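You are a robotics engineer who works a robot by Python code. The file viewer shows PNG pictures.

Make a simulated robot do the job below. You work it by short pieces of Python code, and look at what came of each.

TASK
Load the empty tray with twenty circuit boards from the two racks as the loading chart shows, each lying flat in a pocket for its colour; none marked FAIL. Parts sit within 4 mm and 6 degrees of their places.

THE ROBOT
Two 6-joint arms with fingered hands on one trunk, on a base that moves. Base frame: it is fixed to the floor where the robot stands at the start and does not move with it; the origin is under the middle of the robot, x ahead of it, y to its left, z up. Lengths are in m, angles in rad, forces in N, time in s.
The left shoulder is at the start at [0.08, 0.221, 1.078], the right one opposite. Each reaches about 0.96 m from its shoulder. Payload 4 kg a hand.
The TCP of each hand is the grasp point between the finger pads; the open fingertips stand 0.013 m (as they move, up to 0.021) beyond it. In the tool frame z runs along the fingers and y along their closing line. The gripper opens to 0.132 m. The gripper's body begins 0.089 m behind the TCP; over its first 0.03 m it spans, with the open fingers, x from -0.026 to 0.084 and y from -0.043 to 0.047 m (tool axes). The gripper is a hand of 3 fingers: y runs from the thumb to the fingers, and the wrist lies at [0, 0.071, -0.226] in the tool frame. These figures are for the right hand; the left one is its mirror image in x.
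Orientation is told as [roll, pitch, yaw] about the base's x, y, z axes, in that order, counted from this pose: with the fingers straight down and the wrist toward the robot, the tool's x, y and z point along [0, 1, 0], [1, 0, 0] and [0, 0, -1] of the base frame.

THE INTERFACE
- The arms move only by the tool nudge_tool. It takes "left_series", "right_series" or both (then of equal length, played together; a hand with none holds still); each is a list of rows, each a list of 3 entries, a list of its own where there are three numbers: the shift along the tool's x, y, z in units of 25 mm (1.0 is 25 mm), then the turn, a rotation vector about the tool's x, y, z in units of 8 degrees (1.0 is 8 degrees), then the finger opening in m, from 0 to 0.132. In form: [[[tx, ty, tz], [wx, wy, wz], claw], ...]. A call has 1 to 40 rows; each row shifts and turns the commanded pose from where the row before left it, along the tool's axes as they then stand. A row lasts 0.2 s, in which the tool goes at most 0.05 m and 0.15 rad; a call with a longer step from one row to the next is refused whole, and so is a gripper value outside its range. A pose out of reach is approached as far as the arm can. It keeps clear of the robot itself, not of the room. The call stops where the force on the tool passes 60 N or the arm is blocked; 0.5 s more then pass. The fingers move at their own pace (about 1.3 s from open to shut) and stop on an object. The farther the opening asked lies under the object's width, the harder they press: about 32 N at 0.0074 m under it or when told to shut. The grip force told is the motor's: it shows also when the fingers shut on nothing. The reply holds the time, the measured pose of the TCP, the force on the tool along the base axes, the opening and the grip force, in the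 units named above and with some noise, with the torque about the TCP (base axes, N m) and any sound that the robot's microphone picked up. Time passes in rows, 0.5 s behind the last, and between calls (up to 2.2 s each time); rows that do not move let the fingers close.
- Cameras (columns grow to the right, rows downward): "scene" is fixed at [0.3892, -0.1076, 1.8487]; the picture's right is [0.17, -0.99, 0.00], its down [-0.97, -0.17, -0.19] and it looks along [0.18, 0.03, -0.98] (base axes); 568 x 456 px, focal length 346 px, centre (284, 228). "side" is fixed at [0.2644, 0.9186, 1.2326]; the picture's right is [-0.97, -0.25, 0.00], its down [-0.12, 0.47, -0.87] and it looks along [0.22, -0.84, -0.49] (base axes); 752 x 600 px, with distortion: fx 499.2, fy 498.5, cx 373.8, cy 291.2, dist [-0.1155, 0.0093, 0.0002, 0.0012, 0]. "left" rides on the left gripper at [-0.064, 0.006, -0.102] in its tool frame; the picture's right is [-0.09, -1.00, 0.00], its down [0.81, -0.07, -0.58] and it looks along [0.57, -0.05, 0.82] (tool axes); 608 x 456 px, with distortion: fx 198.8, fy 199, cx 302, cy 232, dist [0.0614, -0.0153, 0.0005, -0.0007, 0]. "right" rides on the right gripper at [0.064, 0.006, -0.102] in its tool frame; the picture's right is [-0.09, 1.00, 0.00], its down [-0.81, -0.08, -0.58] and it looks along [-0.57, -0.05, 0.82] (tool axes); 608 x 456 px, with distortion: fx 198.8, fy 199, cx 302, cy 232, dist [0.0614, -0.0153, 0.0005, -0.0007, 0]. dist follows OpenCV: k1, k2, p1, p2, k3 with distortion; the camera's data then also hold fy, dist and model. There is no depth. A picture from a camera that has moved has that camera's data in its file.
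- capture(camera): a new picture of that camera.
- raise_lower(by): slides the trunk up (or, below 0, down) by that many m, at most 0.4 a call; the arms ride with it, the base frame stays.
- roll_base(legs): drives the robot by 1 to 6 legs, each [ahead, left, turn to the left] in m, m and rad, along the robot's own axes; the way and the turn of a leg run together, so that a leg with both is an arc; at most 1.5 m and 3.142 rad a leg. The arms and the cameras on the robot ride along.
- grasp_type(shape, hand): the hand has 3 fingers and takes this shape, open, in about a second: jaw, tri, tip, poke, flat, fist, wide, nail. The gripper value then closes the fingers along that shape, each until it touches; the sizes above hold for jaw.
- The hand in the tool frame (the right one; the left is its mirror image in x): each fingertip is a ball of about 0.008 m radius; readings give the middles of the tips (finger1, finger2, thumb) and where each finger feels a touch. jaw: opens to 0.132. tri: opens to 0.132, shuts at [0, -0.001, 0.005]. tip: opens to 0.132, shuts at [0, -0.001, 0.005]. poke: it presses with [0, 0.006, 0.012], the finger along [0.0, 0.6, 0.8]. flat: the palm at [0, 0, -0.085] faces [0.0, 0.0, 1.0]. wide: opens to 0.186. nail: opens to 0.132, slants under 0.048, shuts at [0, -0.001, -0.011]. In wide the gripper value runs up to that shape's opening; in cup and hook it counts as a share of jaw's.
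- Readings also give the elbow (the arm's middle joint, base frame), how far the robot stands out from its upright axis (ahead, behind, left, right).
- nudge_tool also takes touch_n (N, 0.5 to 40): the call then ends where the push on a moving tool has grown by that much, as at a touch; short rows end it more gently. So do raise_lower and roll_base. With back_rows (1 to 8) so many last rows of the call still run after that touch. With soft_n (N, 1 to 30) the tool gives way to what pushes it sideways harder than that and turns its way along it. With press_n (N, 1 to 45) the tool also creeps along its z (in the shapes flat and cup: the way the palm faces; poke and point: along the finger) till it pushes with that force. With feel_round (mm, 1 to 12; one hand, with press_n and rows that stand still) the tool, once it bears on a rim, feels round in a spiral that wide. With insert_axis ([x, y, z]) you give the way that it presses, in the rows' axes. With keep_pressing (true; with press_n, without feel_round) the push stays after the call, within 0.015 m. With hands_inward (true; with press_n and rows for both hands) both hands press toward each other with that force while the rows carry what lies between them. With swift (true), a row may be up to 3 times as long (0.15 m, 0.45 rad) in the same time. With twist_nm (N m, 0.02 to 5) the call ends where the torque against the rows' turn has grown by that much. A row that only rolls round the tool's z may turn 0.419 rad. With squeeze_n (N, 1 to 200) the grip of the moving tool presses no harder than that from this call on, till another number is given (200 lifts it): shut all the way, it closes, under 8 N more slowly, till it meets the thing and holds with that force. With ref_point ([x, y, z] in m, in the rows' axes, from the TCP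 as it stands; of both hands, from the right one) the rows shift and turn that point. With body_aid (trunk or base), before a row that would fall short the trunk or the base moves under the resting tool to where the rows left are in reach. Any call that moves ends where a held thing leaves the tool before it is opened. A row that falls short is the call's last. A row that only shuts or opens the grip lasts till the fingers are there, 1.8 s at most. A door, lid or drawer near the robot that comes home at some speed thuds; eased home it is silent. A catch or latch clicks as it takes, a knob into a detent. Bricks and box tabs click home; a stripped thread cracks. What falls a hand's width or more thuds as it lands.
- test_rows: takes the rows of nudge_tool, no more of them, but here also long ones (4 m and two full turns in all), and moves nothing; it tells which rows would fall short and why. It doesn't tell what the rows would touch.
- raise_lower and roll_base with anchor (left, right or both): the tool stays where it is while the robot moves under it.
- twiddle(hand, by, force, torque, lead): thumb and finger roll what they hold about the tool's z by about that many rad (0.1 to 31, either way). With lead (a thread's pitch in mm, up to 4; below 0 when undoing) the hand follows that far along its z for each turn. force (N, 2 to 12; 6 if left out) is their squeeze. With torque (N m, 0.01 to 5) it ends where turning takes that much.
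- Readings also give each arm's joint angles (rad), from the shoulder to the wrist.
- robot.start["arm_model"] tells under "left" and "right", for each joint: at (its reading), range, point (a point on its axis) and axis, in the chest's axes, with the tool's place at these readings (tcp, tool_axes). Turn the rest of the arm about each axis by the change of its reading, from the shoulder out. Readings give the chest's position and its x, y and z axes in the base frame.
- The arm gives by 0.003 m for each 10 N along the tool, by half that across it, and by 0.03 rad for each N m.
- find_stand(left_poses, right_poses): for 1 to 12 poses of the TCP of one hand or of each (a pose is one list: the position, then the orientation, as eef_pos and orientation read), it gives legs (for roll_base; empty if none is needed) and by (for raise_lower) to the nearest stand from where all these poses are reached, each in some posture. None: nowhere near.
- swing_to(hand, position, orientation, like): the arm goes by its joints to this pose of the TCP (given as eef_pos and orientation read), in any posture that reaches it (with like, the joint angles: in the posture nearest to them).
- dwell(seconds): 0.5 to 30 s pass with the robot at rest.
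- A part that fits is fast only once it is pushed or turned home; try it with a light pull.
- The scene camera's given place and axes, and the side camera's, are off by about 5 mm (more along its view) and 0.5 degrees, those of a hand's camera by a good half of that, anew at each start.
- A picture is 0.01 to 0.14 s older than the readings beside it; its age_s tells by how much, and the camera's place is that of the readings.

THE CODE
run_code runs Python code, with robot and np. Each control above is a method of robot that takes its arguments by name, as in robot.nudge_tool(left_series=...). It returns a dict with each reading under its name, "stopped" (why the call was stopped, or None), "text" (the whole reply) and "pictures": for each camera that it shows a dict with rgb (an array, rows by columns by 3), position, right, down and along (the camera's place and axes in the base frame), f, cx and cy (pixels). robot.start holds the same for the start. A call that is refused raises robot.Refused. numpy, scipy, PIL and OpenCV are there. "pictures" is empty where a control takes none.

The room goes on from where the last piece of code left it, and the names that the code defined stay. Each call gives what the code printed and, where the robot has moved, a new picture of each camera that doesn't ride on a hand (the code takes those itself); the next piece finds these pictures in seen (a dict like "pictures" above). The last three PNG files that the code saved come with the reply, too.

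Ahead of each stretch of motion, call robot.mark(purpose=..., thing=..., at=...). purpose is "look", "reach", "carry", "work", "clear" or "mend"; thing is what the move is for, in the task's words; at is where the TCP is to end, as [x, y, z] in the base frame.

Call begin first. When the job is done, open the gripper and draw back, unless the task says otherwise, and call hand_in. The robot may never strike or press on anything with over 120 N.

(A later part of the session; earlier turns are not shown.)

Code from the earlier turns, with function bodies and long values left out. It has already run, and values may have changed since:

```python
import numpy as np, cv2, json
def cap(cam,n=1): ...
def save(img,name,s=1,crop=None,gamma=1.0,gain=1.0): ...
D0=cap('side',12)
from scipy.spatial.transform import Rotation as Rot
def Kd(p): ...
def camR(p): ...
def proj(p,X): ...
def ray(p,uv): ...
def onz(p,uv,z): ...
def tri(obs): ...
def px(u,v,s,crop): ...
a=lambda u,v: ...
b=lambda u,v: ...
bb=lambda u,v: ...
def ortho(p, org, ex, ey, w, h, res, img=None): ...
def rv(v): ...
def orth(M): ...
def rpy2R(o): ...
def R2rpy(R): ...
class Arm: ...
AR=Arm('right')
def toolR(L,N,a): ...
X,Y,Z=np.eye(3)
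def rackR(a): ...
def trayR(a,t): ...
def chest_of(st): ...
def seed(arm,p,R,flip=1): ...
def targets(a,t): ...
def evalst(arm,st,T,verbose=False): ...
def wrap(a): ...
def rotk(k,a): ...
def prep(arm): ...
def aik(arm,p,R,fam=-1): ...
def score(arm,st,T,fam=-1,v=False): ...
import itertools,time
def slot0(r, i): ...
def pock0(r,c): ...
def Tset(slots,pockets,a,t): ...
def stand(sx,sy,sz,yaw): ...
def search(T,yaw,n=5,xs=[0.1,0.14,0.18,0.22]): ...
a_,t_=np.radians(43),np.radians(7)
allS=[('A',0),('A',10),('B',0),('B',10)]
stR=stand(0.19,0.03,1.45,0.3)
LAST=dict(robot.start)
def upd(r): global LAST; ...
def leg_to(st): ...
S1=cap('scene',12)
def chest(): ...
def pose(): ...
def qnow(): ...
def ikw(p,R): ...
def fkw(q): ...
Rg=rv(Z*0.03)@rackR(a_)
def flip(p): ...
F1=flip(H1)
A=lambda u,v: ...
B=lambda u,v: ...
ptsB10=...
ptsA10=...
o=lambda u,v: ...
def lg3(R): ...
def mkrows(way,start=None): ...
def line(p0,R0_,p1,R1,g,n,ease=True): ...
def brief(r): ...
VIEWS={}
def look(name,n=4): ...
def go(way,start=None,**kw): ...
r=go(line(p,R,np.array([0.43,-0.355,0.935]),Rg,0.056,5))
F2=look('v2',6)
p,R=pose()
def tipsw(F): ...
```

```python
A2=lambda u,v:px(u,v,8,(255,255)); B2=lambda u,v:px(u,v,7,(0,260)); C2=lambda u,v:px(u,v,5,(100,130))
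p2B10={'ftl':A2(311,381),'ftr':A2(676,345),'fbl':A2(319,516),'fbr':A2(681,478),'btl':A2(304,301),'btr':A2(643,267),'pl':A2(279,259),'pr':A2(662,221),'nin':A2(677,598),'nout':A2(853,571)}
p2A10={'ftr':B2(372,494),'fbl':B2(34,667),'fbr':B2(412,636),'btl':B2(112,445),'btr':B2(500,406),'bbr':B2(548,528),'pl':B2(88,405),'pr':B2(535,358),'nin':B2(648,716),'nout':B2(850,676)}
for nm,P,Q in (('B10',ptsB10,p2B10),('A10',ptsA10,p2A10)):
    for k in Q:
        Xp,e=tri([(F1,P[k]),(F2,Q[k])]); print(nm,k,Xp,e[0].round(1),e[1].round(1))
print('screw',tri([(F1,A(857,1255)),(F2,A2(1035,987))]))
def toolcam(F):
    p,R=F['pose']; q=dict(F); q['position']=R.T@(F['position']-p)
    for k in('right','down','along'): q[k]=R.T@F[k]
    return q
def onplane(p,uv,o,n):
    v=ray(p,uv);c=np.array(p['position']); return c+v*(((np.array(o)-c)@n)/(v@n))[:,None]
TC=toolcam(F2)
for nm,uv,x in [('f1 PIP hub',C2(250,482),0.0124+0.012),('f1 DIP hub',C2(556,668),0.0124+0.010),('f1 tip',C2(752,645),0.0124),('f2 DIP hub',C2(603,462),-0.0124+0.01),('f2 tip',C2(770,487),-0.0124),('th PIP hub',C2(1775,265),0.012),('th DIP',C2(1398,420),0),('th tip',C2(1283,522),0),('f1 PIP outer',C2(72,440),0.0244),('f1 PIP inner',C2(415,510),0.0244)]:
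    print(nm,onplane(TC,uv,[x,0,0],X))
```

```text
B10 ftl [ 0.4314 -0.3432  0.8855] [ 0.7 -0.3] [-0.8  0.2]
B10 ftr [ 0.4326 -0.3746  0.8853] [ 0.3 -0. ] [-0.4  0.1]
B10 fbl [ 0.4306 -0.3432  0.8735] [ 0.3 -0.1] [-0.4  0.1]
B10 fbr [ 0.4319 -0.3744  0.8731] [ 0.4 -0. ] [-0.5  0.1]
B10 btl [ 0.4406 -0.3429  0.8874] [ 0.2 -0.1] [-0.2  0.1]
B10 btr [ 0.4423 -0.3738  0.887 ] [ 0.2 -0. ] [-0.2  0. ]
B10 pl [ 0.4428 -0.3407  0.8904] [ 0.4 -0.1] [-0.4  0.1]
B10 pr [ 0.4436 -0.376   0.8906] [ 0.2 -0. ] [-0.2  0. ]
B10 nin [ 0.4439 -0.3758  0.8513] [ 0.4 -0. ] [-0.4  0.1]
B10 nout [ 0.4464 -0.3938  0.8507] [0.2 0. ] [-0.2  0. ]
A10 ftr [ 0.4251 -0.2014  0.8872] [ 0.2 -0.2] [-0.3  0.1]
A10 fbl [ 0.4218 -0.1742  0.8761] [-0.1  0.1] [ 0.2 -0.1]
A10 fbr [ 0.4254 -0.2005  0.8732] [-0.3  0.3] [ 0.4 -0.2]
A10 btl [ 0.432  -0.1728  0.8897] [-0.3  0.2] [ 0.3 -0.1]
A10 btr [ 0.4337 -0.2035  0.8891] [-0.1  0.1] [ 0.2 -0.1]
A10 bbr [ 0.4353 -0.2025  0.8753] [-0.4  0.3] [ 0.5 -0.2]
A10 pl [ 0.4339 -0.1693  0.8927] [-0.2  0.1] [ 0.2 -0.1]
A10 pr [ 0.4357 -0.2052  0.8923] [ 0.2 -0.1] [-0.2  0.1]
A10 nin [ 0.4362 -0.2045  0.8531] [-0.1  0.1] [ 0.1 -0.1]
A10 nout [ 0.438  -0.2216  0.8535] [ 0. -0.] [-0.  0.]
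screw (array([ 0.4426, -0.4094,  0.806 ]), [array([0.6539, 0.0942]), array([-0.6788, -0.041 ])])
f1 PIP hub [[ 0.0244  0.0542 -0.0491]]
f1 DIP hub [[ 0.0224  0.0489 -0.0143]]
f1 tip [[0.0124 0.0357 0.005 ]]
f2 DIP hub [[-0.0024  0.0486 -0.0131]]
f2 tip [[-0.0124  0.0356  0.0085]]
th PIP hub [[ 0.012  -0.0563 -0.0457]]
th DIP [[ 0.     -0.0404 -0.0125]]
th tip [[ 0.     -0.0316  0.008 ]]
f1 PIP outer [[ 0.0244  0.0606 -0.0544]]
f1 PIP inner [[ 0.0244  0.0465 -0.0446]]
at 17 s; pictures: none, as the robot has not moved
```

```python
cf=np.array([-0.0124,0.0215,0.0049]); ct=np.array([0.0,-0.0223,0.004])
MID=(cf+ct)/2; dG=(cf-ct)/np.linalg.norm(cf-ct); zG=Z-dG*(Z@dG); zG/=np.linalg.norm(zG); GT=np.array([np.cross(dG,zG),dG,zG]).T
print(MID,GT)
def g2t(pc,RG):
    R=RG@GT.T; return pc-R@MID,R
def Tset2(slots,pockets,a,t):
    T=[]
    for s in slots:
        for dz in (0,0.09): T.append(g2t(slot0(*s)+(dz-0.007)*Z,rv(Z*0.035)@rackR(a)))
    for p in pockets:
        for dz in (0,0.04): T.append(g2t(pock0(*p)+dz*Z,rv(Z*0.035)@trayR(a,t)))
    return T
for ad in (40,50,60):
    print('a',ad,score(AR,stR,Tset2(allS,[(0,2),(4,2),(0,3),(4,3),(3,1),(4,1)],np.radians(ad),t_),v=True))
```

```text
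[-0.0062 -0.0004  0.0044] [[ 0.9622 -0.2723  0.0054]
 [ 0.2724  0.962  -0.019 ]
 [ 0.      0.0198  0.9998]]
[ 0.7846 -0.1747  0.8815] [ 0.63  0.21  1.33 -0.64 -0.61 -1.6 ] elbow [ 0.3  -0.01  1.09]
[ 0.7846 -0.1747  0.9715] [ 0.63  0.21  1.6  -0.48 -0.83 -1.82] elbow [ 0.3  -0.01  1.09]
[ 0.4246 -0.1857  0.8815] [ 1.44 -0.55  2.03  0.71 -0.57  3.09] elbow [0.12 0.18 1.11]
[ 0.4246 -0.1857  0.9715] [ 1.44 -0.57  2.31  0.53 -0.78 -2.96] elbow [0.12 0.19 1.11]
[ 0.7896 -0.3427  0.8815] [ 0.92  0.48  0.93 -0.26 -0.36 -2.06] elbow [ 0.36 -0.09  1.14]
[ 0.7896 -0.3427  0.9715] [ 0.92  0.44  1.26 -0.15 -0.64 -2.18] elbow [ 0.35 -0.08  1.13]
[ 0.4306 -0.3547  0.8815] [ 1.64 -0.12  1.71  0.79 -0.79  2.99] elbow [0.19 0.04 1.07]
[ 0.4306 -0.3547  0.9715] [ 1.64 -0.11  1.96  0.65 -0.98 -3.07] elbow [0.19 0.03 1.07]
[0.7218 0.1866 0.8574] [-0.27  0.53  0.82 -0.82 -1.1  -2.84] elbow [0.38 0.15 1.15]
[0.7218 0.1866 0.8974] [-0.27  0.49  1.01 -0.78 -1.2  -2.96] elbow [0.37 0.14 1.14]
[0.4618 0.1774 0.8574] [-0.65 -0.08  1.65 -0.81 -1.52 -2.74] elbow [0.2  0.04 1.07]
[0.4618 0.1774 0.8974] [-0.65 -0.09  1.77 -0.81 -1.61 -2.82] elbow [0.19 0.04 1.07]
[0.726  0.0666 0.8574] [-0.06  0.34  1.12 -0.73 -1.03 -3.1 ] elbow [0.34 0.09 1.11]
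[0.726  0.0666 0.8974] [-0.06  0.33  1.26 -0.69 -1.13  3.09] elbow [0.34 0.08 1.11]
[0.466  0.0574 0.8574] [-0.37 -0.3   1.85 -0.78 -1.31 -2.92] elbow [ 0.13 -0.02  1.08]
[0.466  0.0574 0.8974] [-0.37 -0.31  1.98 -0.77 -1.39 -3.  ] elbow [ 0.13 -0.02  1.08]
[0.5226 0.2997 0.8574] [-0.7   0.3   1.18 -0.81 -1.5  -2.64] elbow [0.27 0.15 1.1 ]
[0.5226 0.2997 0.8974] [-0.7   0.29  1.32 -0.81 -1.58 -2.73] elbow [0.27 0.15 1.1 ]
[0.4576 0.2974 0.8574] [-0.81  0.2   1.32 -0.81 -1.61 -2.59] elbow [0.24 0.13 1.09]
[0.4576 0.2974 0.8974] [-0.81  0.19  1.45 -0.81 -1.69 -2.68] elbow [0.24 0.13 1.09]
a 40 -0.39810692572643375
[ 0.7848 -0.1746  0.8802] [ 0.65  0.16  1.3  -0.83 -0.41 -1.31] elbow [ 0.28 -0.    1.09]
[ 0.7848 -0.1746  0.9702] [ 0.65  0.14  1.59 -0.53 -0.62 -1.66] elbow [0.27 0.   1.08]
[ 0.4248 -0.1856  0.8802] [ 1.59 -0.55  1.94  1.18 -0.62  2.7 ] elbow [0.14 0.19 1.11]
[ 0.4248 -0.1856  0.9702] [ 1.59 -0.6   2.23  0.92 -0.74  3.04] elbow [0.14 0.2  1.12]
[ 0.7898 -0.3426  0.8802] [ 0.95  0.44  0.89 -0.11 -0.14 -2.11] elbow [ 0.34 -0.09  1.13]
[ 0.7898 -0.3426  0.9702] [ 0.95  0.38  1.26 -0.03 -0.44 -2.19] elbow [ 0.33 -0.08  1.12]
[ 0.4308 -0.3546  0.8802] [ 1.71 -0.12  1.62  1.1  -0.78  2.78] elbow [0.19 0.04 1.07]
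[ 0.4308 -0.3546  0.9702] [ 1.71 -0.13  1.89  0.91 -0.92  3.08] elbow [0.19 0.04 1.07]
[0.7219 0.1854 0.857 ] [-0.21  0.44  1.03 -0.64 -1.07 -2.94] elbow [0.36 0.13 1.13]
[0.7219 0.1854 0.897 ] [-0.21  0.42  1.18 -0.6  -1.18 -3.02] elbow [0.36 0.12 1.12]
[0.4619 0.1762 0.857 ] [-0.59 -0.16  1.79 -0.7  -1.43 -2.73] elbow [0.18 0.01 1.07]
[0.4619 0.1762 0.897 ] [-0.59 -0.15  1.9  -0.69 -1.52 -2.8 ] elbow [0.18 0.01 1.07]
[0.7261 0.0654 0.857 ] [ 0.01  0.3   1.24 -0.52 -1.01  3.09] elbow [0.33 0.07 1.1 ]
[0.7261 0.0654 0.897 ] [ 0.01  0.29  1.37 -0.49 -1.12  3.02] elbow [0.33 0.07 1.1 ]
[0.4661 0.0562 0.857 ] [-0.26 -0.36  1.96 -0.62 -1.2  -2.97] elbow [ 0.11 -0.02  1.09]
[0.4661 0.0562 0.897 ] [-0.26 -0.36  2.08 -0.6  -1.3  -3.04] elbow [ 0.11 -0.02  1.09]
[0.5227 0.2985 0.857 ] [-0.65  0.21  1.37 -0.71 -1.43 -2.65] elbow [0.26 0.12 1.09]
[0.5227 0.2985 0.897 ] [-0.65  0.2   1.49 -0.7  -1.52 -2.72] elbow [0.26 0.12 1.09]
[0.4577 0.2962 0.857 ] [-0.78  0.11  1.5  -0.72 -1.54 -2.57] elbow [0.23 0.1  1.08]
[0.4577 0.2962 0.897 ] [-0.78  0.11  1.62 -0.72 -1.62 -2.65] elbow [0.23 0.1  1.08]
a 50 -0.3850128513323951
[ 0.7852 -0.1746  0.879 ] [ 0.67  0.13  1.23 -1.43 -0.26 -0.62] elbow [ 0.27 -0.    1.08]
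[ 0.7852 -0.1746  0.969 ] [ 0.67  0.09  1.55 -0.71 -0.41 -1.37] elbow [0.26 0.01 1.08]
[ 0.4252 -0.1856  0.879 ] [ 1.7  -0.53  1.82  1.52 -0.74  2.45] elbow [0.16 0.18 1.11]
[ 0.4252 -0.1856  0.969 ] [ 1.7  -0.6   2.12  1.27 -0.78  2.79] elbow [0.16 0.21 1.12]
[ 0.7902 -0.3426  0.879 ] [ 0.98  0.44  0.78  2.76 -0.12  1.4 ] elbow [ 0.34 -0.09  1.13]
[ 0.7902 -0.3426  0.969 ] [ 0.98  0.34  1.21  0.19 -0.22 -2.31] elbow [ 0.32 -0.07  1.11]
[ 0.4312 -0.3546  0.879 ] [ 1.77 -0.1   1.49  1.41 -0.82  2.58] elbow [0.19 0.03 1.07]
[ 0.4312 -0.3546  0.969 ] [ 1.77 -0.14  1.8   1.18 -0.89  2.92] elbow [0.19 0.04 1.07]
[0.7219 0.1842 0.8564] [-0.15  0.38  1.17 -0.45 -1.04 -3.01] elbow [0.35 0.11 1.12]
[0.7219 0.1842 0.8964] [-0.15  0.37  1.3  -0.42 -1.15 -3.07] elbow [0.35 0.1  1.12]
[0.4619 0.175  0.8564] [-0.5  -0.23  1.9  -0.57 -1.31 -2.74] elbow [ 0.16 -0.    1.08]
[0.4619 0.175  0.8964] [-0.5  -0.22  2.01 -0.56 -1.41 -2.8 ] elbow [ 0.16 -0.    1.08]
[0.7261 0.0642 0.8564] [ 0.09  0.27  1.33 -0.3  -1.    3.  ] elbow [0.32 0.06 1.1 ]
[0.7261 0.0642 0.8964] [ 0.09  0.27  1.45 -0.28 -1.11  2.96] elbow [0.32 0.06 1.1 ]
[0.4661 0.055  0.8564] [-0.12 -0.41  2.04 -0.41 -1.09 -3.08] elbow [ 0.09 -0.02  1.09]
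[0.4661 0.055  0.8964] [-0.12 -0.41  2.15 -0.39 -1.2  -3.13] elbow [ 0.09 -0.02  1.09]
[0.5227 0.2973 0.8564] [-0.6   0.12  1.53 -0.6  -1.35 -2.64] elbow [0.24 0.1  1.08]
[0.5227 0.2973 0.8964] [-0.6   0.13  1.64 -0.59 -1.45 -2.71] elbow [0.24 0.1  1.08]
[0.4577 0.295  0.8564] [-0.73  0.02  1.65 -0.63 -1.44 -2.55] elbow [0.21 0.07 1.08]
[0.4577 0.295  0.8964] [-0.73  0.02  1.76 -0.62 -1.53 -2.62] elbow [0.21 0.07 1.08]
a 60 -0.42447903335314646
at 17 s; pictures: none, as the robot has not moved
```

```python
def vik(S,p,R):
    # S: Nx3 shoulder places; returns yaw,q2,q3,q4,q5,q6 for fam -1 (NaN if out of reach), elbow
    w=p+R@AR.wt; d=w-S; yaw=np.arctan2(d[:,1],d[:,0]); r=np.hypot(d[:,0],d[:,1]); D=np.linalg.norm(d,axis=1)
    l1,l2=AR.l1,AR.l2
    with np.errstate(invalid='ignore'): e=np.arccos((D*D-l1*l1-l2*l2)/(2*l1*l2))
    th=np.arctan2(r,-d[:,2])-np.arctan2(l2*np.sin(e),l1+l2*np.cos(e))
    q2=th-AR.a1; q3=e+AR.a1-AR.a2; ph=q2+q3
    h=np.c_[np.cos(yaw),np.sin(yaw),0*yaw]
    e3=h*np.sin(ph)[:,None]-Z*np.cos(ph)[:,None]; e2=np.c_[np.sin(yaw),-np.cos(yaw),0*yaw]; e1=np.cross(e2,e3)
    B0=np.array([np.cross(-Y,-Z),-Y,-Z]).T; Tm=R@AR.z[1].T@B0
    M=np.stack([e1@Tm,e2@Tm,e3@Tm],1)
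    q5=-np.arccos(np.clip(M[:,2,2],-1,1)); q4=np.arctan2(-M[:,1,2],-M[:,0,2]); q6=np.arctan2(-M[:,2,1],M[:,2,0])
    el=S+l1*(h*np.sin(th)[:,None]-Z*np.cos(th)[:,None])
    return np.c_[yaw,q2,q3,q4,q5,q6],el
pp,RR=g2t(slot0('A',0)-0.007*Z,rv(Z*0.035)@rackR(np.radians(40))); print(vik(np.array([[0.19,0.03,1.45]]),pp,RR))
GS=np.array(list(itertools.product(np.arange(-0.1,0.261,0.03),np.arange(-0.4,0.5,0.03),np.arange(1.16,1.58,0.03))))
def margins(p,R,S=None):
    q,el=vik(GS if S is None else S,p,R)
    base=np.minimum.reduce([q[:,1]+1.15,2.566-q[:,2],(q[:,2]-0.3)*0.7,2.007+q[:,4],-q[:,4]-0.1,np.where(el[:,0]>0.26,(el[:,2]-0.97)*5,9),1.6-abs(q[:,0]-0.1)+0.1])
    q6=q[:,5]; q4=q[:,3]
    m={'-n':np.minimum(base,np.minimum(np.where(q6<1,q6+3.0,-1),2.86-abs(q4))),
       '-p':np.minimum(base,np.minimum(np.where(q6>-1,3.0-q6,-1),2.86-abs(q4))),
       '+p':np.minimum(base,np.minimum(-q4-0.28,abs(q6)-0.14)),
       '+n':np.minimum(base,np.minimum(q4-0.28,abs(q6)-0.14))}
    return {k:np.nan_to_num(v,nan=-1) for k,v in m.items()}
SL=[('A',i) for i in range(11) if i!=7]+[('B',i) for i in range(11) if i!=8]
PK=[(r,c) for c in range(4) for r in range(5)]
FE={}
for ad in (40,45,50,55,60):
    a=np.radians(ad)
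    for s in SL:
        ms=[margins(*g2t(slot0(*s)+(dz-0.007)*Z,rv(Z*0.035)@rackR(a))) for dz in (0,0.07)]
        for k in ms[0]: FE[ad,s,k]=np.minimum(ms[0][k],ms[1][k])
    for s in PK:
        ms=[margins(*g2t(pock0(*s)+dz*Z,rv(Z*0.035)@trayR(a,t_))) for dz in (0,0.035)]
        for k in ms[0]: FE[ad,s,k]=np.minimum(ms[0][k],ms[1][k])
for k in ('-n','-p','+p','+n'):
  for ad in (40,50,60):
    fs=np.array([FE[ad,s,k]>0.1 for s in SL]); fp=np.array([FE[ad,s,k]>0.1 for s in PK])
    n=np.minimum(fs.sum(0),fp.sum(0))+0.01*(fs.sum(0)+fp.sum(0)); i=n.argmax()
    pair=(fs.astype(float)@fp.T.astype(float))>0
    print(k,ad,GS[i],''.join('01'[int(v)] for v in fs[:,i]),''.join('01'[int(v)] for v in fp[:,i]),'pairs',pair.sum(),'per slot',pair.sum(1),'per pocket',pair.sum(0))
```

```text
(array([[-0.3277,  0.2083,  1.3306, -0.6406, -0.6058, -1.6003]]), array([[ 0.2992, -0.0071,  1.0912]]))
-n 40 [0.26 0.02 1.49] 11111110001111100000 00001011111111100011 pairs 400 per slot [20 20 20 20 20 20 20 20 20 20 20 20 20 20 20 20 20 20 20 20] per pocket [20 20 20 20 20 20 20 20 20 20 20 20 20 20 20 20 20 20 20 20]
-n 50 [ 0.26 -0.07  1.4 ] 11111110001111110000 00011111110111100001 pairs 398 per slot [20 20 20 20 20 20 20 20 20 19 20 20 20 20 20 20 20 20 20 19] per pocket [20 20 20 20 20 19 20 20 20 20 19 20 20 20 20 20 20 20 20 20]
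-n 60 [ 0.26 -0.13  1.37] 11111111001111110000 00011111111111100011 pairs 399 per slot [20 20 20 20 20 20 20 20 20 20 20 20 20 20 20 20 20 20 20 19] per pocket [20 20 20 20 20 20 20 20 20 20 19 20 20 20 20 20 20 20 20 20]
-p 40 [0.26 0.29 1.58] 00000111100000000000 00000000000000011111 pairs 85 per slot [ 0  0  0  0  0  5 10 15 15 15  0  0  0  0  0  0  0  5 10 10] per pocket [0 0 0 0 0 3 3 3 3 3 6 6 6 6 6 8 8 8 8 8]
-p 50 [0.2  0.32 1.52] 00000111110000000000 00000000001111111111 pairs 158 per slot [ 0  0  5 10 10 15 15 17 19 15  0  0  0  0  5  5 10 10 12 10] per pocket [ 2  2  1  1  0  6  6  5  5  5 11 11 11 11 11 14 14 14 14 14]
-p 60 [0.26 0.26 1.49] 11111111000000000000 00000000001111111111 pairs 252 per slot [10 11 12 15 15 19 19 20 20 20  0  5 10 10 10 10 10 11 12 13] per pocket [ 5  5  5  5  3 12 10  8  7  7 18 18 18 18 18 19 19 19 19 19]
+p 40 [ 0.14 -0.07  1.43] 11111111111000000000 00000000110111111111 pairs 249 per slot [18 18 18 18 18 17 16 14 11 11 14 11 10 11 10  9  8  8  5  4] per pocket [ 0  0  5  7  9  6  7  9 12 16 10 15 18 18 20 18 19 20 20 20]
+p 50 [ 0.2  -0.13  1.4 ] 11111111111100000000 00000001111111111111 pairs 281 per slot [19 19 19 19 18 18 17 15 14 13 14 14 13 13 12 11 10  9  8  6] per pocket [ 0  4  6  7 11  7  8 14 16 18 15 17 19 20 20 19 20 20 20 20]
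+p 60 [ 0.17 -0.19  1.34] 11111111101111110000 00000001111111111111 pairs 318 per slot [20 20 20 20 19 19 19 18 16 15 16 16 15 15 14 13 13 12 10  8] per pocket [ 4  7  8 11 14  8 15 17 18 19 18 19 20 20 20 20 20 20 20 20]
+n 40 [0.26 0.44 1.37] 00111111000000000000 00000000000000000001 pairs 7 per slot [0 0 1 1 1 1 1 1 1 0 0 0 0 0 0 0 0 0 0 0] per pocket [0 0 0 0 0 0 0 0 0 0 0 0 0 0 0 0 0 0 0 7]
+n 50 [0.26 0.47 1.37] 00000111000000000000 00000000000000000011 pairs 17 per slot [1 1 1 2 2 3 3 3 1 0 0 0 0 0 0 0 0 0 0 0] per pocket [0 0 0 0 0 0 0 0 0 0 0 0 0 0 5 0 0 0 3 9]
+n 60 [0.26 0.41 1.37] 00111110000000000000 00000000000000100011 pairs 40 per slot [3 3 3 3 4 5 5 3 3 3 0 0 0 0 1 1 1 1 1 0] per pocket [ 0  0  0  0  0  0  0  0  0  0  0  0  0  2 10  0  0  3 10 15]
at 17 s; pictures: none, as the robot has not moved
```

```python
from scipy.optimize import milp,LinearConstraint,Bounds,linear_sum_assignment
import scipy.sparse as sp
COL={('A',i):c for i,c in enumerate('BBGGGRRFGRG')}; COL.update({('B',i):c for i,c in enumerate('GBRRGBBBFRG')})
CH=['RRBG','BGGR','GBGB','RBRG','GRBG']
def allowed(s):
    if s in (('B',7),('A',6)): return (60,)
    if s in (('B',5),('B',4),('A',4),('A',3)): return (40,)
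    return (40,45,50,55)
ok=(GS[:,0]<=0.205)|(GS[:,1]<-0.03)
PAIRS=[(s,p) for s in SL for p in PK if COL[s]==CH[p[0]][p[1]]]
PM=np.array([np.max([np.minimum(FE[ad,s,'-n'],FE[ad,p,'-n']) for ad in allowed(s)],0) for s,p in PAIRS])
PM[:,~ok]=-1
def solve(th):
    Fm=PM>th; cnt=Fm.sum(0); order=np.argsort(-cnt); keep=[]
    for i in order:
        if cnt[i]<6: break
        if keep and (Fm[:,keep]|~Fm[:,[i]]).all(0).any(): continue
        keep.append(i)
    keep=sorted(keep,key=lambda i:GS[i,1]); print('cands',len(keep))
    var=[(j,k) for k,i in enumerate(keep) for j in np.nonzero(Fm[:,i])[0]]; nv=len(var); nk=len(keep)
    rows=[];lo=[];hi=[]
    def add(d,l,h): rows.append(d);lo.append(l);hi.append(h)
    bys={s:[] for s in SL}; byp={p:[] for p in PK}; bysk={}
    for v,(j,k) in enumerate(var): bys[PAIRS[j][0]].append(v); byp[PAIRS[j][1]].append(v); bysk.setdefault((PAIRS[j][0],k),[]).append(v); bysk.setdefault((PAIRS[j][1],k),[]).append(v)
    for s in SL: add({v:1 for v in bys[s]},1,1)
    for p in PK: add({v:1 for v in byp[p]},1,1)
    for (s,k),vs in bysk.items(): d={v:1 for v in vs}; d[nv+k]=-1; add(d,-np.inf,0)
    for s in SL:
        f=(s[0],s[1]+1)
        if f in bys:
            d={v:var[v][1] for v in bys[s]}; d.update({v:-var[v][1] for v in bys[f]}); add(d,0,np.inf)
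    Am=sp.lil_matrix((len(rows),nv+nk))
    for i,d in enumerate(rows):
        for v,c in d.items(): Am[i,v]=c
    r=milp(np.r_[np.zeros(nv),np.ones(nk)],constraints=LinearConstraint(Am.tocsr(),lo,hi),integrality=np.ones(nv+nk),bounds=Bounds(0,1),options={'time_limit':25})
    print(th,r.fun)
    if r.x is None: return
    for k in np.nonzero(r.x[nv:]>.5)[0]: print(GS[keep[k]],[PAIRS[j] for v,(j,kk) in enumerate(var) if kk==k and r.x[v]>.5])
solve(0.12); solve(0.07)
```

```text
cands 132
0.12 3.0
[ 0.17 -0.22  1.4 ] [(('A', 8), (0, 3)), (('A', 9), (1, 3)), (('A', 10), (4, 3)), (('B', 6), (2, 3)), (('B', 7), (4, 2)), (('B', 9), (3, 2)), (('B', 10), (3, 3))]
[ 0.26 -0.1   1.43] [(('A', 0), (3, 1)), (('A', 1), (2, 1)), (('A', 2), (1, 1)), (('A', 3), (1, 2)), (('A', 4), (2, 2)), (('A', 5), (4, 1)), (('A', 6), (0, 1)), (('B', 5), (0, 2))]
[0.2  0.08 1.37] [(('B', 0), (4, 0)), (('B', 1), (1, 0)), (('B', 2), (0, 0)), (('B', 3), (3, 0)), (('B', 4), (2, 0))]
cands 132
0.07 3.0
[ 0.17 -0.22  1.37] [(('A', 10), (1, 2)), (('B', 3), (3, 2)), (('B', 4), (4, 3)), (('B', 5), (4, 2)), (('B', 6), (2, 3)), (('B', 7), (3, 1)), (('B', 9), (1, 3)), (('B', 10), (2, 2))]
[0.2  0.02 1.37] [(('A', 4), (2, 0)), (('A', 5), (4, 1)), (('A', 6), (0, 0)), (('A', 8), (1, 1)), (('A', 9), (3, 0)), (('B', 0), (4, 0)), (('B', 1), (1, 0)), (('B', 2), (0, 1))]
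[0.2  0.02 1.55] [(('A', 0), (0, 2)), (('A', 1), (2, 1)), (('A', 2), (0, 3)), (('A', 3), (3, 3))]
at 17 s; pictures: none, as the robot has not moved
```

```python
solve(0.15); solve(0.18)
```

```text
cands 130
0.15 2.9999999999999996
[ 0.2  -0.25  1.43] [(('A', 8), (0, 3)), (('A', 9), (3, 2)), (('A', 10), (4, 3)), (('B', 7), (2, 3)), (('B', 9), (1, 3)), (('B', 10), (3, 3))]
[ 0.26 -0.1   1.43] [(('A', 0), (2, 1)), (('A', 1), (0, 2)), (('A', 2), (1, 1)), (('A', 3), (1, 2)), (('A', 4), (2, 2)), (('A', 5), (4, 1)), (('A', 6), (0, 1)), (('B', 5), (4, 2)), (('B', 6), (3, 1))]
[0.2  0.05 1.37] [(('B', 0), (4, 0)), (('B', 1), (1, 0)), (('B', 2), (0, 0)), (('B', 3), (3, 0)), (('B', 4), (2, 0))]
cands 143
0.18 4.0
[ 0.14 -0.25  1.4 ] [(('A', 6), (3, 2)), (('A', 10), (3, 3)), (('B', 7), (2, 3)), (('B', 9), (1, 3)), (('B', 10), (4, 3))]
[ 0.26 -0.16  1.46] [(('A', 0), (4, 2)), (('A', 1), (0, 2)), (('A', 2), (1, 2)), (('A', 3), (2, 2)), (('A', 4), (0, 3)), (('A', 5), (4, 1))]
[ 0.17 -0.01  1.4 ] [(('A', 8), (1, 1)), (('A', 9), (3, 0)), (('B', 3), (0, 1)), (('B', 4), (4, 0)), (('B', 5), (3, 1)), (('B', 6), (2, 1))]
[0.2  0.08 1.37] [(('B', 0), (2, 0)), (('B', 1), (1, 0)), (('B', 2), (0, 0))]
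at 17 s; pictures: none, as the robot has not moved
```

```python
print(onz(D0,[(601,517),(660,528),(592,437)],0.27))
YAW=0.3
def margins(p,R,S=None):
    S=GS if S is None else S
    q,el=vik(S,p,R)
    w=p+R@AR.wt; rr=np.hypot(w[0]-S[:,0],w[1]-S[:,1])
    e=(el-S)@rv(Z*YAW)+np.array([0.078,-0.221,0])
    dcol=np.hypot(np.maximum(np.maximum(e[:,0]+0.02,-0.2-e[:,0]),0),np.maximum(abs(e[:,1])-0.11,0))
    base=np.minimum.reduce([q[:,1]+1.15,2.566-q[:,2],(q[:,2]-0.3)*0.7,2.007+q[:,4],-q[:,4]-0.1,np.where(el[:,0]>0.26,(el[:,2]-0.97)*5,9),1.8-abs(q[:,0]-YAW),(rr-0.12)*4,(dcol-0.06)*4])
    q6=q[:,5]; q4=q[:,3]
    return np.nan_to_num(np.minimum(base,np.minimum(np.where(q6<1,q6+3.0,-1),2.86-abs(q4))),nan=-1)
def mslot(s,a,S=None): return np.minimum(*[margins(*g2t(slot0(*s)+(dz-0.007)*Z,rv(Z*0.035)@rackR(a)),S) for dz in (0,0.07)])
def mpock(s,a,S=None): return np.minimum(*[margins(*g2t(pock0(*s)+dz*Z,rv(Z*0.035)@trayR(a,t_)),S) for dz in (0,0.035)])
for ad in (40,45,50,55,60):
    for s in SL: FE[ad,s,'-n']=mslot(s,np.radians(ad))
    for s in PK: FE[ad,s,'-n']=mpock(s,np.radians(ad))
PM=np.array([np.max([np.minimum(FE[ad,s,'-n'],FE[ad,p,'-n']) for ad in allowed(s)],0) for s,p in PAIRS]); PM[:,~ok]=-1
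solve(0.15); solve(0.12)
```

```text
[[-0.0557  0.1307  0.27  ]
 [-0.186   0.1358  0.27  ]
 [-0.0595 -0.1253  0.27  ]]
cands 192
0.15 6.00000000000001
[ 0.26 -0.25  1.37] [(('A', 4), (2, 2)), (('A', 5), (1, 3)), (('A', 6), (4, 1))]
[ 0.05 -0.19  1.43] [(('A', 8), (3, 3)), (('A', 9), (3, 2)), (('A', 10), (4, 3)), (('B', 6), (2, 3)), (('B', 7), (4, 2))]
[ 0.23 -0.07  1.52] [(('A', 0), (2, 1)), (('A', 1), (0, 2)), (('A', 2), (1, 2)), (('A', 3), (0, 3))]
[ 0.17 -0.04  1.34] [(('B', 3), (0, 1)), (('B', 4), (1, 1)), (('B', 5), (3, 1))]
[ 0.11 -0.04  1.34] [(('B', 9), (3, 0)), (('B', 10), (4, 0))]
[0.2  0.08 1.37] [(('B', 0), (2, 0)), (('B', 1), (1, 0)), (('B', 2), (0, 0))]
cands 200
0.12 5.0
[ 0.08 -0.31  1.28] [(('A', 6), (1, 3)), (('A', 10), (4, 3)), (('B', 7), (2, 3))]
[ 0.26 -0.16  1.43] [(('A', 2), (1, 2)), (('A', 3), (0, 3)), (('A', 4), (3, 3)), (('A', 5), (3, 2))]
[ 0.23 -0.07  1.4 ] [(('A', 0), (2, 1)), (('A', 1), (3, 1)), (('B', 3), (0, 1)), (('B', 4), (2, 2)), (('B', 5), (4, 2)), (('B', 6), (0, 2))]
[ 0.17 -0.04  1.31] [(('B', 9), (4, 1)), (('B', 10), (1, 1))]
[0.14 0.11 1.37] [(('A', 8), (2, 0)), (('A', 9), (3, 0)), (('B', 0), (4, 0)), (('B', 1), (1, 0)), (('B', 2), (0, 0))]
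at 17 s; pictures: none, as the robot has not moved
```

```python
def margins(p,R,S=None):
    S=GS if S is None else S
    q,el=vik(S,p,R)
    w=p+R@AR.wt; rr=np.hypot(w[0]-S[:,0],w[1]-S[:,1])
    e=(el-S)@rv(Z*YAW)+np.array([0.078,-0.221,0])
    dcol=np.hypot(np.maximum(np.maximum(e[:,0]+0.055,-0.19-e[:,0]),0),np.maximum(abs(e[:,1])-0.12,0))
    base=np.minimum.reduce([q[:,1]+1.15,2.566-q[:,2],(q[:,2]-0.3)*0.7,2.007+q[:,4],-q[:,4]-0.1,np.where(el[:,0]>0.26,(el[:,2]-0.97)*5,9),1.8-abs(q[:,0]-YAW),(rr-0.11)*4,(dcol-0.07)*4])
    q6=q[:,5]; q4=q[:,3]
    return np.nan_to_num(np.minimum(base,np.minimum(np.where(q6<1,q6+3.0,-1),2.86-abs(q4))),nan=-1)
AS=(28,32,36,40,45,50,55,60)
for ad in AS:
    for s in SL: FE[ad,s,'-n']=mslot(s,np.radians(ad))
    for s in PK: FE[ad,s,'-n']=mpock(s,np.radians(ad))
def allowed(s):
    if s in (('B',7),('A',6)): return (60,)
    if s in (('B',5),('B',4),('A',4),('A',3)): return (32,36,40)
    return (32,36,40,45,50,55)
def solve(th,tl=30):
    Fm=PM>th; cnt=Fm.sum(0); order=np.argsort(-cnt); keep=[]
    for i in order:
        if cnt[i]<8: break
        if keep and (Fm[:,keep]|~Fm[:,[i]]).all(0).any(): continue
        keep.append(i)
    keep=sorted(keep,key=lambda i:GS[i,1]+0.3*GS[i,0]); print('cands',len(keep))
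    var=[(j,k) for k,i in enumerate(keep) for j in np.nonzero(Fm[:,i])[0]]; nv=len(var); nk=len(keep)
    rows=[];lo=[];hi=[]
    def add(d,l,h): rows.append(d);lo.append(l);hi.append(h)
    bys={s:[] for s in SL}; byp={p:[] for p in PK}; bysk={}
    for v,(j,k) in enumerate(var): bys[PAIRS[j][0]].append(v); byp[PAIRS[j][1]].append(v); bysk.setdefault((PAIRS[j][0],k),[]).append(v); bysk.setdefault((PAIRS[j][1],k),[]).append(v)
    for s in SL: add({v:1 for v in bys[s]},1,1)
    for p in PK: add({v:1 for v in byp[p]},1,1)
    for (s,k),vs in bysk.items(): d={v:1 for v in vs}; d[nv+k]=-1; add(d,-np.inf,0)
    for s in SL:
        f=(s[0],s[1]+1)
        if f not in bys: f=(s[0],s[1]+2)
        if f in bys:
            d={v:var[v][1] for v in bys[s]}; d.update({v:-var[v][1] for v in bys[f]}); add(d,0,np.inf)
    Am=sp.lil_matrix((len(rows),nv+nk))
    for i,d in enumerate(rows):
        for v,c in d.items(): Am[i,v]=c
    r=milp(np.r_[np.zeros(nv),np.ones(nk)],constraints=LinearConstraint(Am.tocsr(),lo,hi),integrality=np.ones(nv+nk),bounds=Bounds(0,1),options={'time_limit':tl})
    print(th,r.fun)
    if r.x is None: return
    for k in np.nonzero(r.x[nv:]>.5)[0]:
        i=keep[k]; out=[]
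        for v,(j,kk) in enumerate(var):
            if kk==k and r.x[v]>.5:
                s,p=PAIRS[j]; ms=[min(FE[ad,s,'-n'][i],FE[ad,p,'-n'][i]) for ad in allowed(s)]
                out.append(f"{s[0]}{s[1]}{COL[s]}>{p} a{allowed(s)[int(np.argmax(ms))]} m{max(ms):.2f}")
        print(GS[i],out)
PM=np.array([np.max([np.minimum(FE[ad,s,'-n'],FE[ad,p,'-n']) for ad in allowed(s)],0) for s,p in PAIRS]); PM[:,~ok]=-1
solve(0.14); solve(0.10)
```

```text
cands 217
0.14 3.9999999999999996
[ 0.17 -0.22  1.43] ['A6R>(3, 2) a60 m0.20', 'A8G>(2, 2) a55 m0.19', 'A9R>(1, 3) a45 m0.15', 'A10G>(4, 3) a32 m0.15']
[ 0.14 -0.04  1.31] ['A4G>(4, 0) a40 m0.27', 'A5R>(4, 1) a55 m0.15', 'B7B>(3, 1) a60 m0.15', 'B9R>(0, 1) a55 m0.15', 'B10G>(1, 1) a40 m0.16']
[ 0.23 -0.04  1.52] ['A0B>(2, 1) a55 m0.31', 'A1B>(0, 2) a55 m0.25', 'A2G>(1, 2) a45 m0.29', 'A3G>(3, 3) a32 m0.25', 'B4G>(0, 3) a36 m0.17', 'B5B>(4, 2) a32 m0.37', 'B6B>(2, 3) a32 m0.19']
[0.2  0.05 1.37] ['B0G>(2, 0) a40 m0.28', 'B1B>(1, 0) a50 m0.27', 'B2R>(3, 0) a36 m0.27', 'B3R>(0, 0) a55 m0.17']
cands 239
0.1 None
at 17 s; pictures: none, as the robot has not moved
```

```python
def marg2(p,R,fam):
    S=GS
    q,el=vik(S,p,R)
    w=p+R@AR.wt; rr=np.hypot(w[0]-S[:,0],w[1]-S[:,1])
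    e=(el-S)@rv(Z*YAW)+np.array([0.078,-0.221,0])
    dcol=np.hypot(np.maximum(np.maximum(e[:,0]+0.055,-0.19-e[:,0]),0),np.maximum(abs(e[:,1])-0.12,0))
    base=np.minimum.reduce([q[:,1]+1.15,2.566-q[:,2],(q[:,2]-0.3)*0.7,2.007+q[:,4],-q[:,4]-0.1,np.where(el[:,0]>0.26,(el[:,2]-0.97)*5,9),1.8-abs(q[:,0]-YAW),(rr-0.11)*4,(dcol-0.07)*4])
    q6=q[:,5]; q4=q[:,3]
    m={'z':np.minimum(3.0-abs(q6),2.86-abs(q4)),'+p':np.minimum(-q4-0.28,abs(q6)-0.14)}[fam]
    return np.nan_to_num(np.minimum(base,m),nan=-1)
Mx=np.diag([-1,1,1.]); GT2=Mx@GT@Mx
def g2t2(pc,RG):
    R=RG@rv(Z*np.pi)@GT2.T; return pc-R@(Mx@MID),R
for nm,g,fam in (('flip',g2t2,'z'),('+p',g2t,'+p')):
  for ad in (32,40,50,60):
    a=np.radians(ad)
    fs=np.array([np.minimum(*[marg2(*g(slot0(*s)+(dz-0.007)*Z,rv(Z*0.035)@rackR(a)),fam) for dz in (0,0.07)])>0.1 for s in SL])&ok
    fp=np.array([np.minimum(*[marg2(*g(pock0(*s)+dz*Z,rv(Z*0.035)@trayR(a,t_)),fam) for dz in (0,0.035)])>0.1 for s in PK])&ok
    n=np.minimum(fs.sum(0),fp.sum(0))+0.01*(fs.sum(0)+fp.sum(0)); i=n.argmax()
    pair=(fs.astype(float)@fp.T.astype(float))>0
    print(nm,ad,GS[i],''.join('01'[int(v)] for v in fs[:,i]),''.join('01'[int(v)] for v in fp[:,i]),'pairs',pair.sum(),'per slot',pair.sum(1),'per pocket',pair.sum(0))
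# best single stands for the present posture
cnt=[]
for i in np.nonzero((PM>0.12).sum(0)>25)[0]:
    C=np.zeros((20,20))
    for j in np.nonzero(PM[:,i]>0.12)[0]: C[SL.index(PAIRS[j][0]),PK.index(PAIRS[j][1])]=1
    r_,c_=linear_sum_assignment(-C); cnt.append((C[r_,c_].sum(),i,''.join('01'[int(v)] for v in C.max(1)),''.join('01'[int(v)] for v in C.max(0))))
cnt.sort(reverse=True)
for c_ in cnt[:8]: print(c_,GS[c_[1]])
```

```text
flip 32 [0.11 0.23 1.55] 00000000110000000000 00000000000000000010 pairs 4 per slot [0 0 0 0 0 0 0 1 1 2 0 0 0 0 0 0 0 0 0 0] per pocket [0 0 0 0 0 0 0 0 0 0 0 0 0 0 0 0 0 0 3 1]
flip 40 [0.14 0.17 1.58] 00000001110000000000 00000000000000000010 pairs 5 per slot [0 0 0 0 0 0 1 2 1 1 0 0 0 0 0 0 0 0 0 0] per pocket [0 0 0 0 0 0 0 0 0 0 0 0 0 0 0 0 0 2 3 0]
flip 50 [ 0.2  -0.19  1.58] 11111000000111111110 00000000000000000001 pairs 71 per slot [5 5 5 4 4 3 3 3 3 1 3 3 4 5 5 5 5 4 1 0] per pocket [ 0  0  0  0  0  0  0  0  0 12  0  0  0 13 16  0  0  3 13 14]
flip 60 [ 0.23 -0.19  1.55] 11110000001111111100 00000000000000100100 pairs 172 per slot [10 10 11 11 11 11 11  8  8  6  7  9  9  9  9 10 10  6  3  3] per pocket [ 0  0  0  5 17  0  0  0 15 18  0  0 13 18 20  0  9 17 20 20]
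+p 32 [ 0.02 -0.04  1.28] 11111111111100000000 00000000110011101111 pairs 226 per slot [18 16 16 16 17 16 15 12 11  9 11 11 10  9  8  8  8  7  4  4] per pocket [ 0  0  1  6  7  2  7  8 12 14  7 12 18 18 20 16 18 20 20 20]
+p 40 [-0.04 -0.04  1.22] 11111111110100000000 00000000110011101111 pairs 242 per slot [18 18 17 18 18 17 16 13 10  9 14 11 10 11 10  9  8  7  4  4] per pocket [ 0  0  4  7  9  6  7  9 12 16  9 14 18 18 20 15 18 20 20 20]
+p 50 [ 0.23 -0.19  1.37] 11111110001111000000 00000000111111111111 pairs 265 per slot [19 19 19 19 18 18 16 13 13  9 14 14 13 12 12 11  9  8  5  4] per pocket [ 0  4  6  7 11  6  7 12 16 18 12 15 18 19 20 16 18 20 20 20]
+p 60 [ 0.17 -0.19  1.34] 11111110001111100000 00000001111111111111 pairs 295 per slot [20 20 20 20 19 19 18 15 13 11 16 16 15 15 13 12 11 11  6  5] per pocket [ 4  6  7 10 14  7 11 14 18 18 14 17 18 20 20 18 19 20 20 20]
(np.float64(13.0), np.int64(4857), '11111100001111111000', '00001001111111111111') [ 0.2  -0.01  1.52]
(np.float64(12.0), np.int64(5291), '11111000001111111000', '00000001111111111111') [ 0.23 -0.07  1.49]
(np.float64(12.0), np.int64(5276), '11111000001111111000', '00000001111111111111') [ 0.23 -0.1   1.49]
(np.float64(12.0), np.int64(5275), '11111000001111111000', '00000001111111110111') [ 0.23 -0.1   1.46]
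(np.float64(12.0), np.int64(4855), '11111100001111111000', '00011011111111100001') [ 0.2  -0.01  1.46]
(np.float64(12.0), np.int64(4842), '11111100001111111000', '00000001111111111111') [ 0.2  -0.04  1.52]
(np.float64(12.0), np.int64(4826), '11111000001111111000', '00000001111111111111') [ 0.2  -0.07  1.49]
(np.float64(11.0), np.int64(5772), '11110000001111111000', '00000001111111111111') [ 0.26 -0.04  1.52]
at 17 s; pictures: none, as the robot has not moved
```

```python
GS3=np.array(list(itertools.product(np.arange(-0.04,0.261,0.02),np.arange(-0.34,0.25,0.02),np.arange(1.2,1.57,0.03))))
GS=GS3; ok=(GS[:,0]<=0.205)|(GS[:,1]<-0.03)
YAW=0.6
for ad in AS:
    for s in SL: FE[ad,s,'-n']=mslot(s,np.radians(ad))
    for s in PK: FE[ad,s,'-n']=mpock(s,np.radians(ad))
PM=np.array([np.max([np.minimum(FE[ad,s,'-n'],FE[ad,p,'-n']) for ad in allowed(s)],0) for s,p in PAIRS]); PM[:,~ok]=-1
def assign(i,slots,pocks=None):
    pocks=pocks or PK
    C=np.full((len(slots),len(pocks)),-1.0)
    for j,(s,p) in enumerate(PAIRS):
        if s in slots and p in pocks: C[slots.index(s),pocks.index(p)]=PM[j,i]
    lo,hi=-0.5,0.5; best=None
    for th in np.sort(np.unique(C))[::-1]:
        r_,c_=linear_sum_assignment(-(C>=th).astype(float))
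        if (C[r_,c_]>=th).all(): return th,[(slots[a],pocks[b]) for a,b in zip(r_,c_)]
def beststand(slots,pocks=None,n=3):
    pocks=pocks or PK
    sm=np.min([np.max([PM[j] for j,(s,p) in enumerate(PAIRS) if s==s0 and p in pocks],0) for s0 in slots],0)
    out=[(assign(i,slots,pocks),GS[i]) for i in np.argsort(-sm)[:400]]
    out.sort(key=lambda t:-t[0][0])
    for o_ in out[:n]: print(round(o_[0][0],3),o_[1],o_[0][1])
near=[('A',10),('A',9),('A',8),('B',10),('B',9)]
beststand(near); beststand(near+[('A',6),('B',7)]); beststand(near+[('A',6),('B',7),('B',6),('A',5)])
```

```text
0.133 [0.1  0.02 1.38] [(('A', 10), (2, 0)), (('A', 9), (3, 0)), (('A', 8), (1, 1)), (('B', 10), (4, 0)), (('B', 9), (4, 1))]
0.127 [0.12 0.02 1.35] [(('A', 10), (2, 0)), (('A', 9), (4, 1)), (('A', 8), (1, 1)), (('B', 10), (4, 0)), (('B', 9), (3, 0))]
0.124 [0.1  0.06 1.41] [(('A', 10), (1, 1)), (('A', 9), (3, 0)), (('A', 8), (2, 0)), (('B', 10), (4, 0)), (('B', 9), (4, 1))]
0.104 [0.12 0.   1.35] [(('A', 10), (2, 0)), (('A', 9), (3, 0)), (('A', 8), (1, 1)), (('B', 10), (4, 0)), (('B', 9), (4, 1)), (('A', 6), (0, 1)), (('B', 7), (3, 1))]
0.1 [0.12 0.02 1.35] [(('A', 10), (2, 0)), (('A', 9), (0, 1)), (('A', 8), (1, 1)), (('B', 10), (4, 0)), (('B', 9), (3, 0)), (('A', 6), (4, 1)), (('B', 7), (1, 0))]
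0.084 [0.12 0.   1.32] [(('A', 10), (2, 0)), (('A', 9), (3, 0)), (('A', 8), (4, 0)), (('B', 10), (1, 1)), (('B', 9), (0, 1)), (('A', 6), (4, 1)), (('B', 7), (3, 1))]
0.0 [ 0.16 -0.02  1.35] [(('A', 10), (2, 0)), (('A', 9), (3, 0)), (('A', 8), (4, 0)), (('B', 10), (1, 1)), (('B', 9), (0, 1)), (('A', 6), (3, 2)), (('B', 7), (1, 0)), (('B', 6), (2, 1)), (('A', 5), (4, 1))]
-0.016 [0.16 0.04 1.32] [(('A', 10), (2, 0)), (('A', 9), (3, 0)), (('A', 8), (4, 0)), (('B', 10), (1, 1)), (('B', 9), (0, 1)), (('A', 6), (0, 0)), (('B', 7), (1, 0)), (('B', 6), (2, 1)), (('A', 5), (4, 1))]
-0.019 [ 0.14 -0.02  1.35] [(('A', 10), (2, 0)), (('A', 9), (3, 0)), (('A', 8), (4, 0)), (('B', 10), (1, 1)), (('B', 9), (0, 1)), (('A', 6), (3, 2)), (('B', 7), (2, 1)), (('B', 6), (3, 1)), (('A', 5), (4, 1))]
at 17 s; pictures: none, as the robot has not moved
```

```python
YAW=0.3
for ad in AS:
    for s in SL: FE[ad,s,'-n']=mslot(s,np.radians(ad))
    for s in PK: FE[ad,s,'-n']=mpock(s,np.radians(ad))
PM=np.array([np.max([np.minimum(FE[ad,s,'-n'],FE[ad,p,'-n']) for ad in allowed(s)],0) for s,p in PAIRS]); PM[:,~ok]=-1
beststand(near); print(); beststand(near+[('B',7)]); print(); beststand(near+[('A',6),('B',7)]); print()
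c0=[(r,0) for r in range(5)]
beststand([('B',i) for i in range(5)],c0);print()
beststand([('A',i) for i in range(7)]+[('B',5),('B',6)],[p for p in PK if p[1]>0]);print()
beststand([('A',i) for i in range(6)]+[('B',i) for i in range(5,7)],[p for p in PK if p[1]>0]);print()
beststand([('A',i) for i in range(6)]+[('B',i) for i in range(3,7)]);print()
```

```text
0.113 [0.1  0.08 1.41] [(('A', 10), (1, 1)), (('A', 9), (4, 1)), (('A', 8), (2, 0)), (('B', 10), (4, 0)), (('B', 9), (3, 0))]
0.106 [0.08 0.06 1.41] [(('A', 10), (1, 1)), (('A', 9), (3, 0)), (('A', 8), (2, 0)), (('B', 10), (4, 0)), (('B', 9), (4, 1))]
0.103 [0.1  0.06 1.41] [(('A', 10), (1, 1)), (('A', 9), (3, 0)), (('A', 8), (2, 0)), (('B', 10), (4, 0)), (('B', 9), (4, 1))]

0.069 [0.1  0.02 1.32] [(('A', 10), (4, 0)), (('A', 9), (3, 0)), (('A', 8), (2, 0)), (('B', 10), (1, 1)), (('B', 9), (0, 1)), (('B', 7), (1, 0))]
0.066 [0.1  0.04 1.35] [(('A', 10), (2, 0)), (('A', 9), (3, 0)), (('A', 8), (4, 0)), (('B', 10), (1, 1)), (('B', 9), (4, 1)), (('B', 7), (1, 0))]
0.057 [0.1  0.04 1.32] [(('A', 10), (2, 0)), (('A', 9), (3, 0)), (('A', 8), (4, 0)), (('B', 10), (1, 1)), (('B', 9), (0, 1)), (('B', 7), (1, 0))]

0.069 [0.1  0.02 1.32] [(('A', 10), (4, 0)), (('A', 9), (3, 0)), (('A', 8), (2, 0)), (('B', 10), (1, 1)), (('B', 9), (0, 1)), (('A', 6), (4, 1)), (('B', 7), (1, 0))]
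0.055 [0.1  0.04 1.32] [(('A', 10), (2, 0)), (('A', 9), (3, 0)), (('A', 8), (4, 0)), (('B', 10), (1, 1)), (('B', 9), (0, 1)), (('A', 6), (4, 1)), (('B', 7), (1, 0))]
0.053 [0.14 0.02 1.32] [(('A', 10), (2, 0)), (('A', 9), (3, 0)), (('A', 8), (4, 0)), (('B', 10), (1, 1)), (('B', 9), (0, 1)), (('A', 6), (4, 1)), (('B', 7), (1, 0))]

0.224 [0.2  0.08 1.38] [(('B', 0), (4, 0)), (('B', 1), (1, 0)), (('B', 2), (0, 0)), (('B', 3), (3, 0)), (('B', 4), (2, 0))]
0.206 [0.2  0.1  1.38] [(('B', 0), (4, 0)), (('B', 1), (1, 0)), (('B', 2), (0, 0)), (('B', 3), (3, 0)), (('B', 4), (2, 0))]
0.196 [0.2  0.06 1.38] [(('B', 0), (4, 0)), (('B', 1), (1, 0)), (('B', 2), (0, 0)), (('B', 3), (3, 0)), (('B', 4), (2, 0))]

0.073 [ 0.12 -0.02  1.5 ] [(('A', 0), (2, 1)), (('A', 1), (3, 1)), (('A', 2), (1, 2)), (('A', 3), (2, 2)), (('A', 4), (3, 3)), (('A', 5), (4, 1)), (('A', 6), (3, 2)), (('B', 5), (4, 2)), (('B', 6), (2, 3))]
0.071 [ 0.22 -0.16  1.35] [(('A', 0), (2, 1)), (('A', 1), (0, 2)), (('A', 2), (1, 2)), (('A', 3), (2, 2)), (('A', 4), (4, 3)), (('A', 5), (4, 1)), (('A', 6), (3, 2)), (('B', 5), (3, 1)), (('B', 6), (4, 2))]
0.063 [ 0.2  -0.16  1.41] [(('A', 0), (3, 1)), (('A', 1), (0, 2)), (('A', 2), (1, 2)), (('A', 3), (2, 2)), (('A', 4), (0, 3)), (('A', 5), (4, 1)), (('A', 6), (3, 2)), (('B', 5), (4, 2)), (('B', 6), (2, 3))]

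0.197 [0.2  0.   1.56] [(('A', 0), (2, 1)), (('A', 1), (3, 1)), (('A', 2), (1, 2)), (('A', 3), (2, 2)), (('A', 4), (3, 3)), (('A', 5), (3, 2)), (('B', 5), (4, 2)), (('B', 6), (2, 3))]
0.187 [0.2  0.02 1.53] [(('A', 0), (0, 2)), (('A', 1), (2, 1)), (('A', 2), (1, 2)), (('A', 3), (2, 2)), (('A', 4), (4, 3)), (('A', 5), (4, 1)), (('B', 5), (3, 1)), (('B', 6), (4, 2))]
0.183 [0.18 0.02 1.56] [(('A', 0), (2, 1)), (('A', 1), (3, 1)), (('A', 2), (2, 2)), (('A', 3), (3, 3)), (('A', 4), (4, 3)), (('A', 5), (4, 1)), (('B', 5), (4, 2)), (('B', 6), (2, 3))]

0.193 [0.2  0.   1.56] [(('A', 0), (2, 1)), (('A', 1), (3, 1)), (('A', 2), (1, 2)), (('A', 3), (2, 2)), (('A', 4), (3, 3)), (('A', 5), (3, 2)), (('B', 3), (1, 3)), (('B', 4), (4, 3)), (('B', 5), (4, 2)), (('B', 6), (2, 3))]
0.179 [ 0.18 -0.02  1.5 ] [(('A', 0), (2, 1)), (('A', 1), (0, 2)), (('A', 2), (4, 0)), (('A', 3), (1, 2)), (('A', 4), (2, 2)), (('A', 5), (4, 1)), (('B', 3), (3, 2)), (('B', 4), (4, 3)), (('B', 5), (4, 2)), (('B', 6), (3, 1))]
0.178 [0.2  0.   1.53] [(('A', 0), (2, 1)), (('A', 1), (0, 2)), (('A', 2), (4, 0)), (('A', 3), (1, 2)), (('A', 4), (2, 2)), (('A', 5), (3, 2)), (('B', 3), (4, 1)), (('B', 4), (3, 3)), (('B', 5), (3, 1)), (('B', 6), (4, 2))]
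at 17 s; pictures: none, as the robot has not moved
```

```python
p,R=pose()
way=[(p,R@rv(Z*-0.02*i),0.056) for i in range(1,16)]
print([ikw(w[0],w[1])[5].round(3) for w in way])
r=robot.test_rows(right_series=mkrows(way)); print(r)
# elbow toward the column
way=line(p,R,np.array([0.42,-0.02,0.96]),R,0.056,20,False)
for w in way[::2]:
    q=ikw(w[0],w[1]); c,Rc=chest(); print(q.round(2),AR.fk(q)[2][2].round(3))
r=robot.test_rows(right_series=mkrows(way)); print(r)
```

```text
[np.float64(-2.79), np.float64(-2.82), np.float64(-2.851), np.float64(-2.882), np.float64(-2.913), np.float64(-2.945), np.float64(-2.977), np.float64(-3.008), np.float64(-3.04), np.float64(-3.072), np.float64(-3.104), np.float64(-3.136), np.float64(3.115), np.float64(3.083), np.float64(3.051)]
{'stopped': None, 'text': 'every row is in reach\nright fingertips at the last pose, as now bent (base frame): [[0.416, -0.326, 0.917], [0.432, -0.319, 0.932], [0.44, -0.387, 0.939]]', 'every row is in reach': '', 'right fingertips at the last pose, as now bent (base frame)': [[0.416, -0.326, 0.917], [0.432, -0.319, 0.932], [0.44, -0.387, 0.939]], 'pictures': {}}
[ 1.61 -0.18  1.93  0.47 -0.89 -2.74] [ 0.08  -0.192 -0.376]
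[ 1.58 -0.26  2.02  0.44 -0.87 -2.71] [ 0.079 -0.159 -0.372]
[ 1.54 -0.35  2.09  0.41 -0.84 -2.68] [ 0.076 -0.127 -0.365]
[ 1.49 -0.44  2.16  0.37 -0.81 -2.63] [ 0.069 -0.095 -0.355]
[ 1.43 -0.53  2.22  0.32 -0.76 -2.56] [ 0.056 -0.065 -0.342]
[ 1.34 -0.62  2.27  0.22 -0.7  -2.45] [ 0.036 -0.038 -0.327]
[ 1.21 -0.71  2.32  0.06 -0.64 -2.25] [ 0.003 -0.019 -0.309]
[ 1.02 -0.79  2.35 -0.22 -0.61 -1.91] [-0.047 -0.017 -0.292]
[ 0.72 -0.85  2.38 -0.6  -0.69 -1.43] [-0.114 -0.052 -0.277]
[ 0.31 -0.87  2.39 -0.87 -0.96 -1.01] [-0.172 -0.14  -0.27 ]
{'stopped': None, 'text': "right hand would fall short: row 14, 15, 16, 17, 18, 19, 20 (row 14: the arm would meet the robot's body; short by 0.017 m and 0.0 rad; another posture of the arm reaches the last pose; with body_aid the robot looks for a place from which the rows are in reach)\nright fingertips at the last pose, as now bent (base frame): [[0.414, 0.015, 0.948], [0.432, 0.015, 0.965], [0.424, -0.053, 0.957]]", 'right hand would fall short': "row 14, 15, 16, 17, 18, 19, 20 (row 14: the arm would meet the robot's body; short by 0.017 m and 0.0 rad; another posture of the arm reaches the last pose; with body_aid the robot looks for a place from which the rows are in reach)", 'right fingertips at the last pose, as now bent (base frame)': [[0.414, 0.015, 0.948], [0.432, 0.015, 0.965], [0.424, -0.053, 0.957]], 'pictures': {}}
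at 17 s; pictures: scene, side
```

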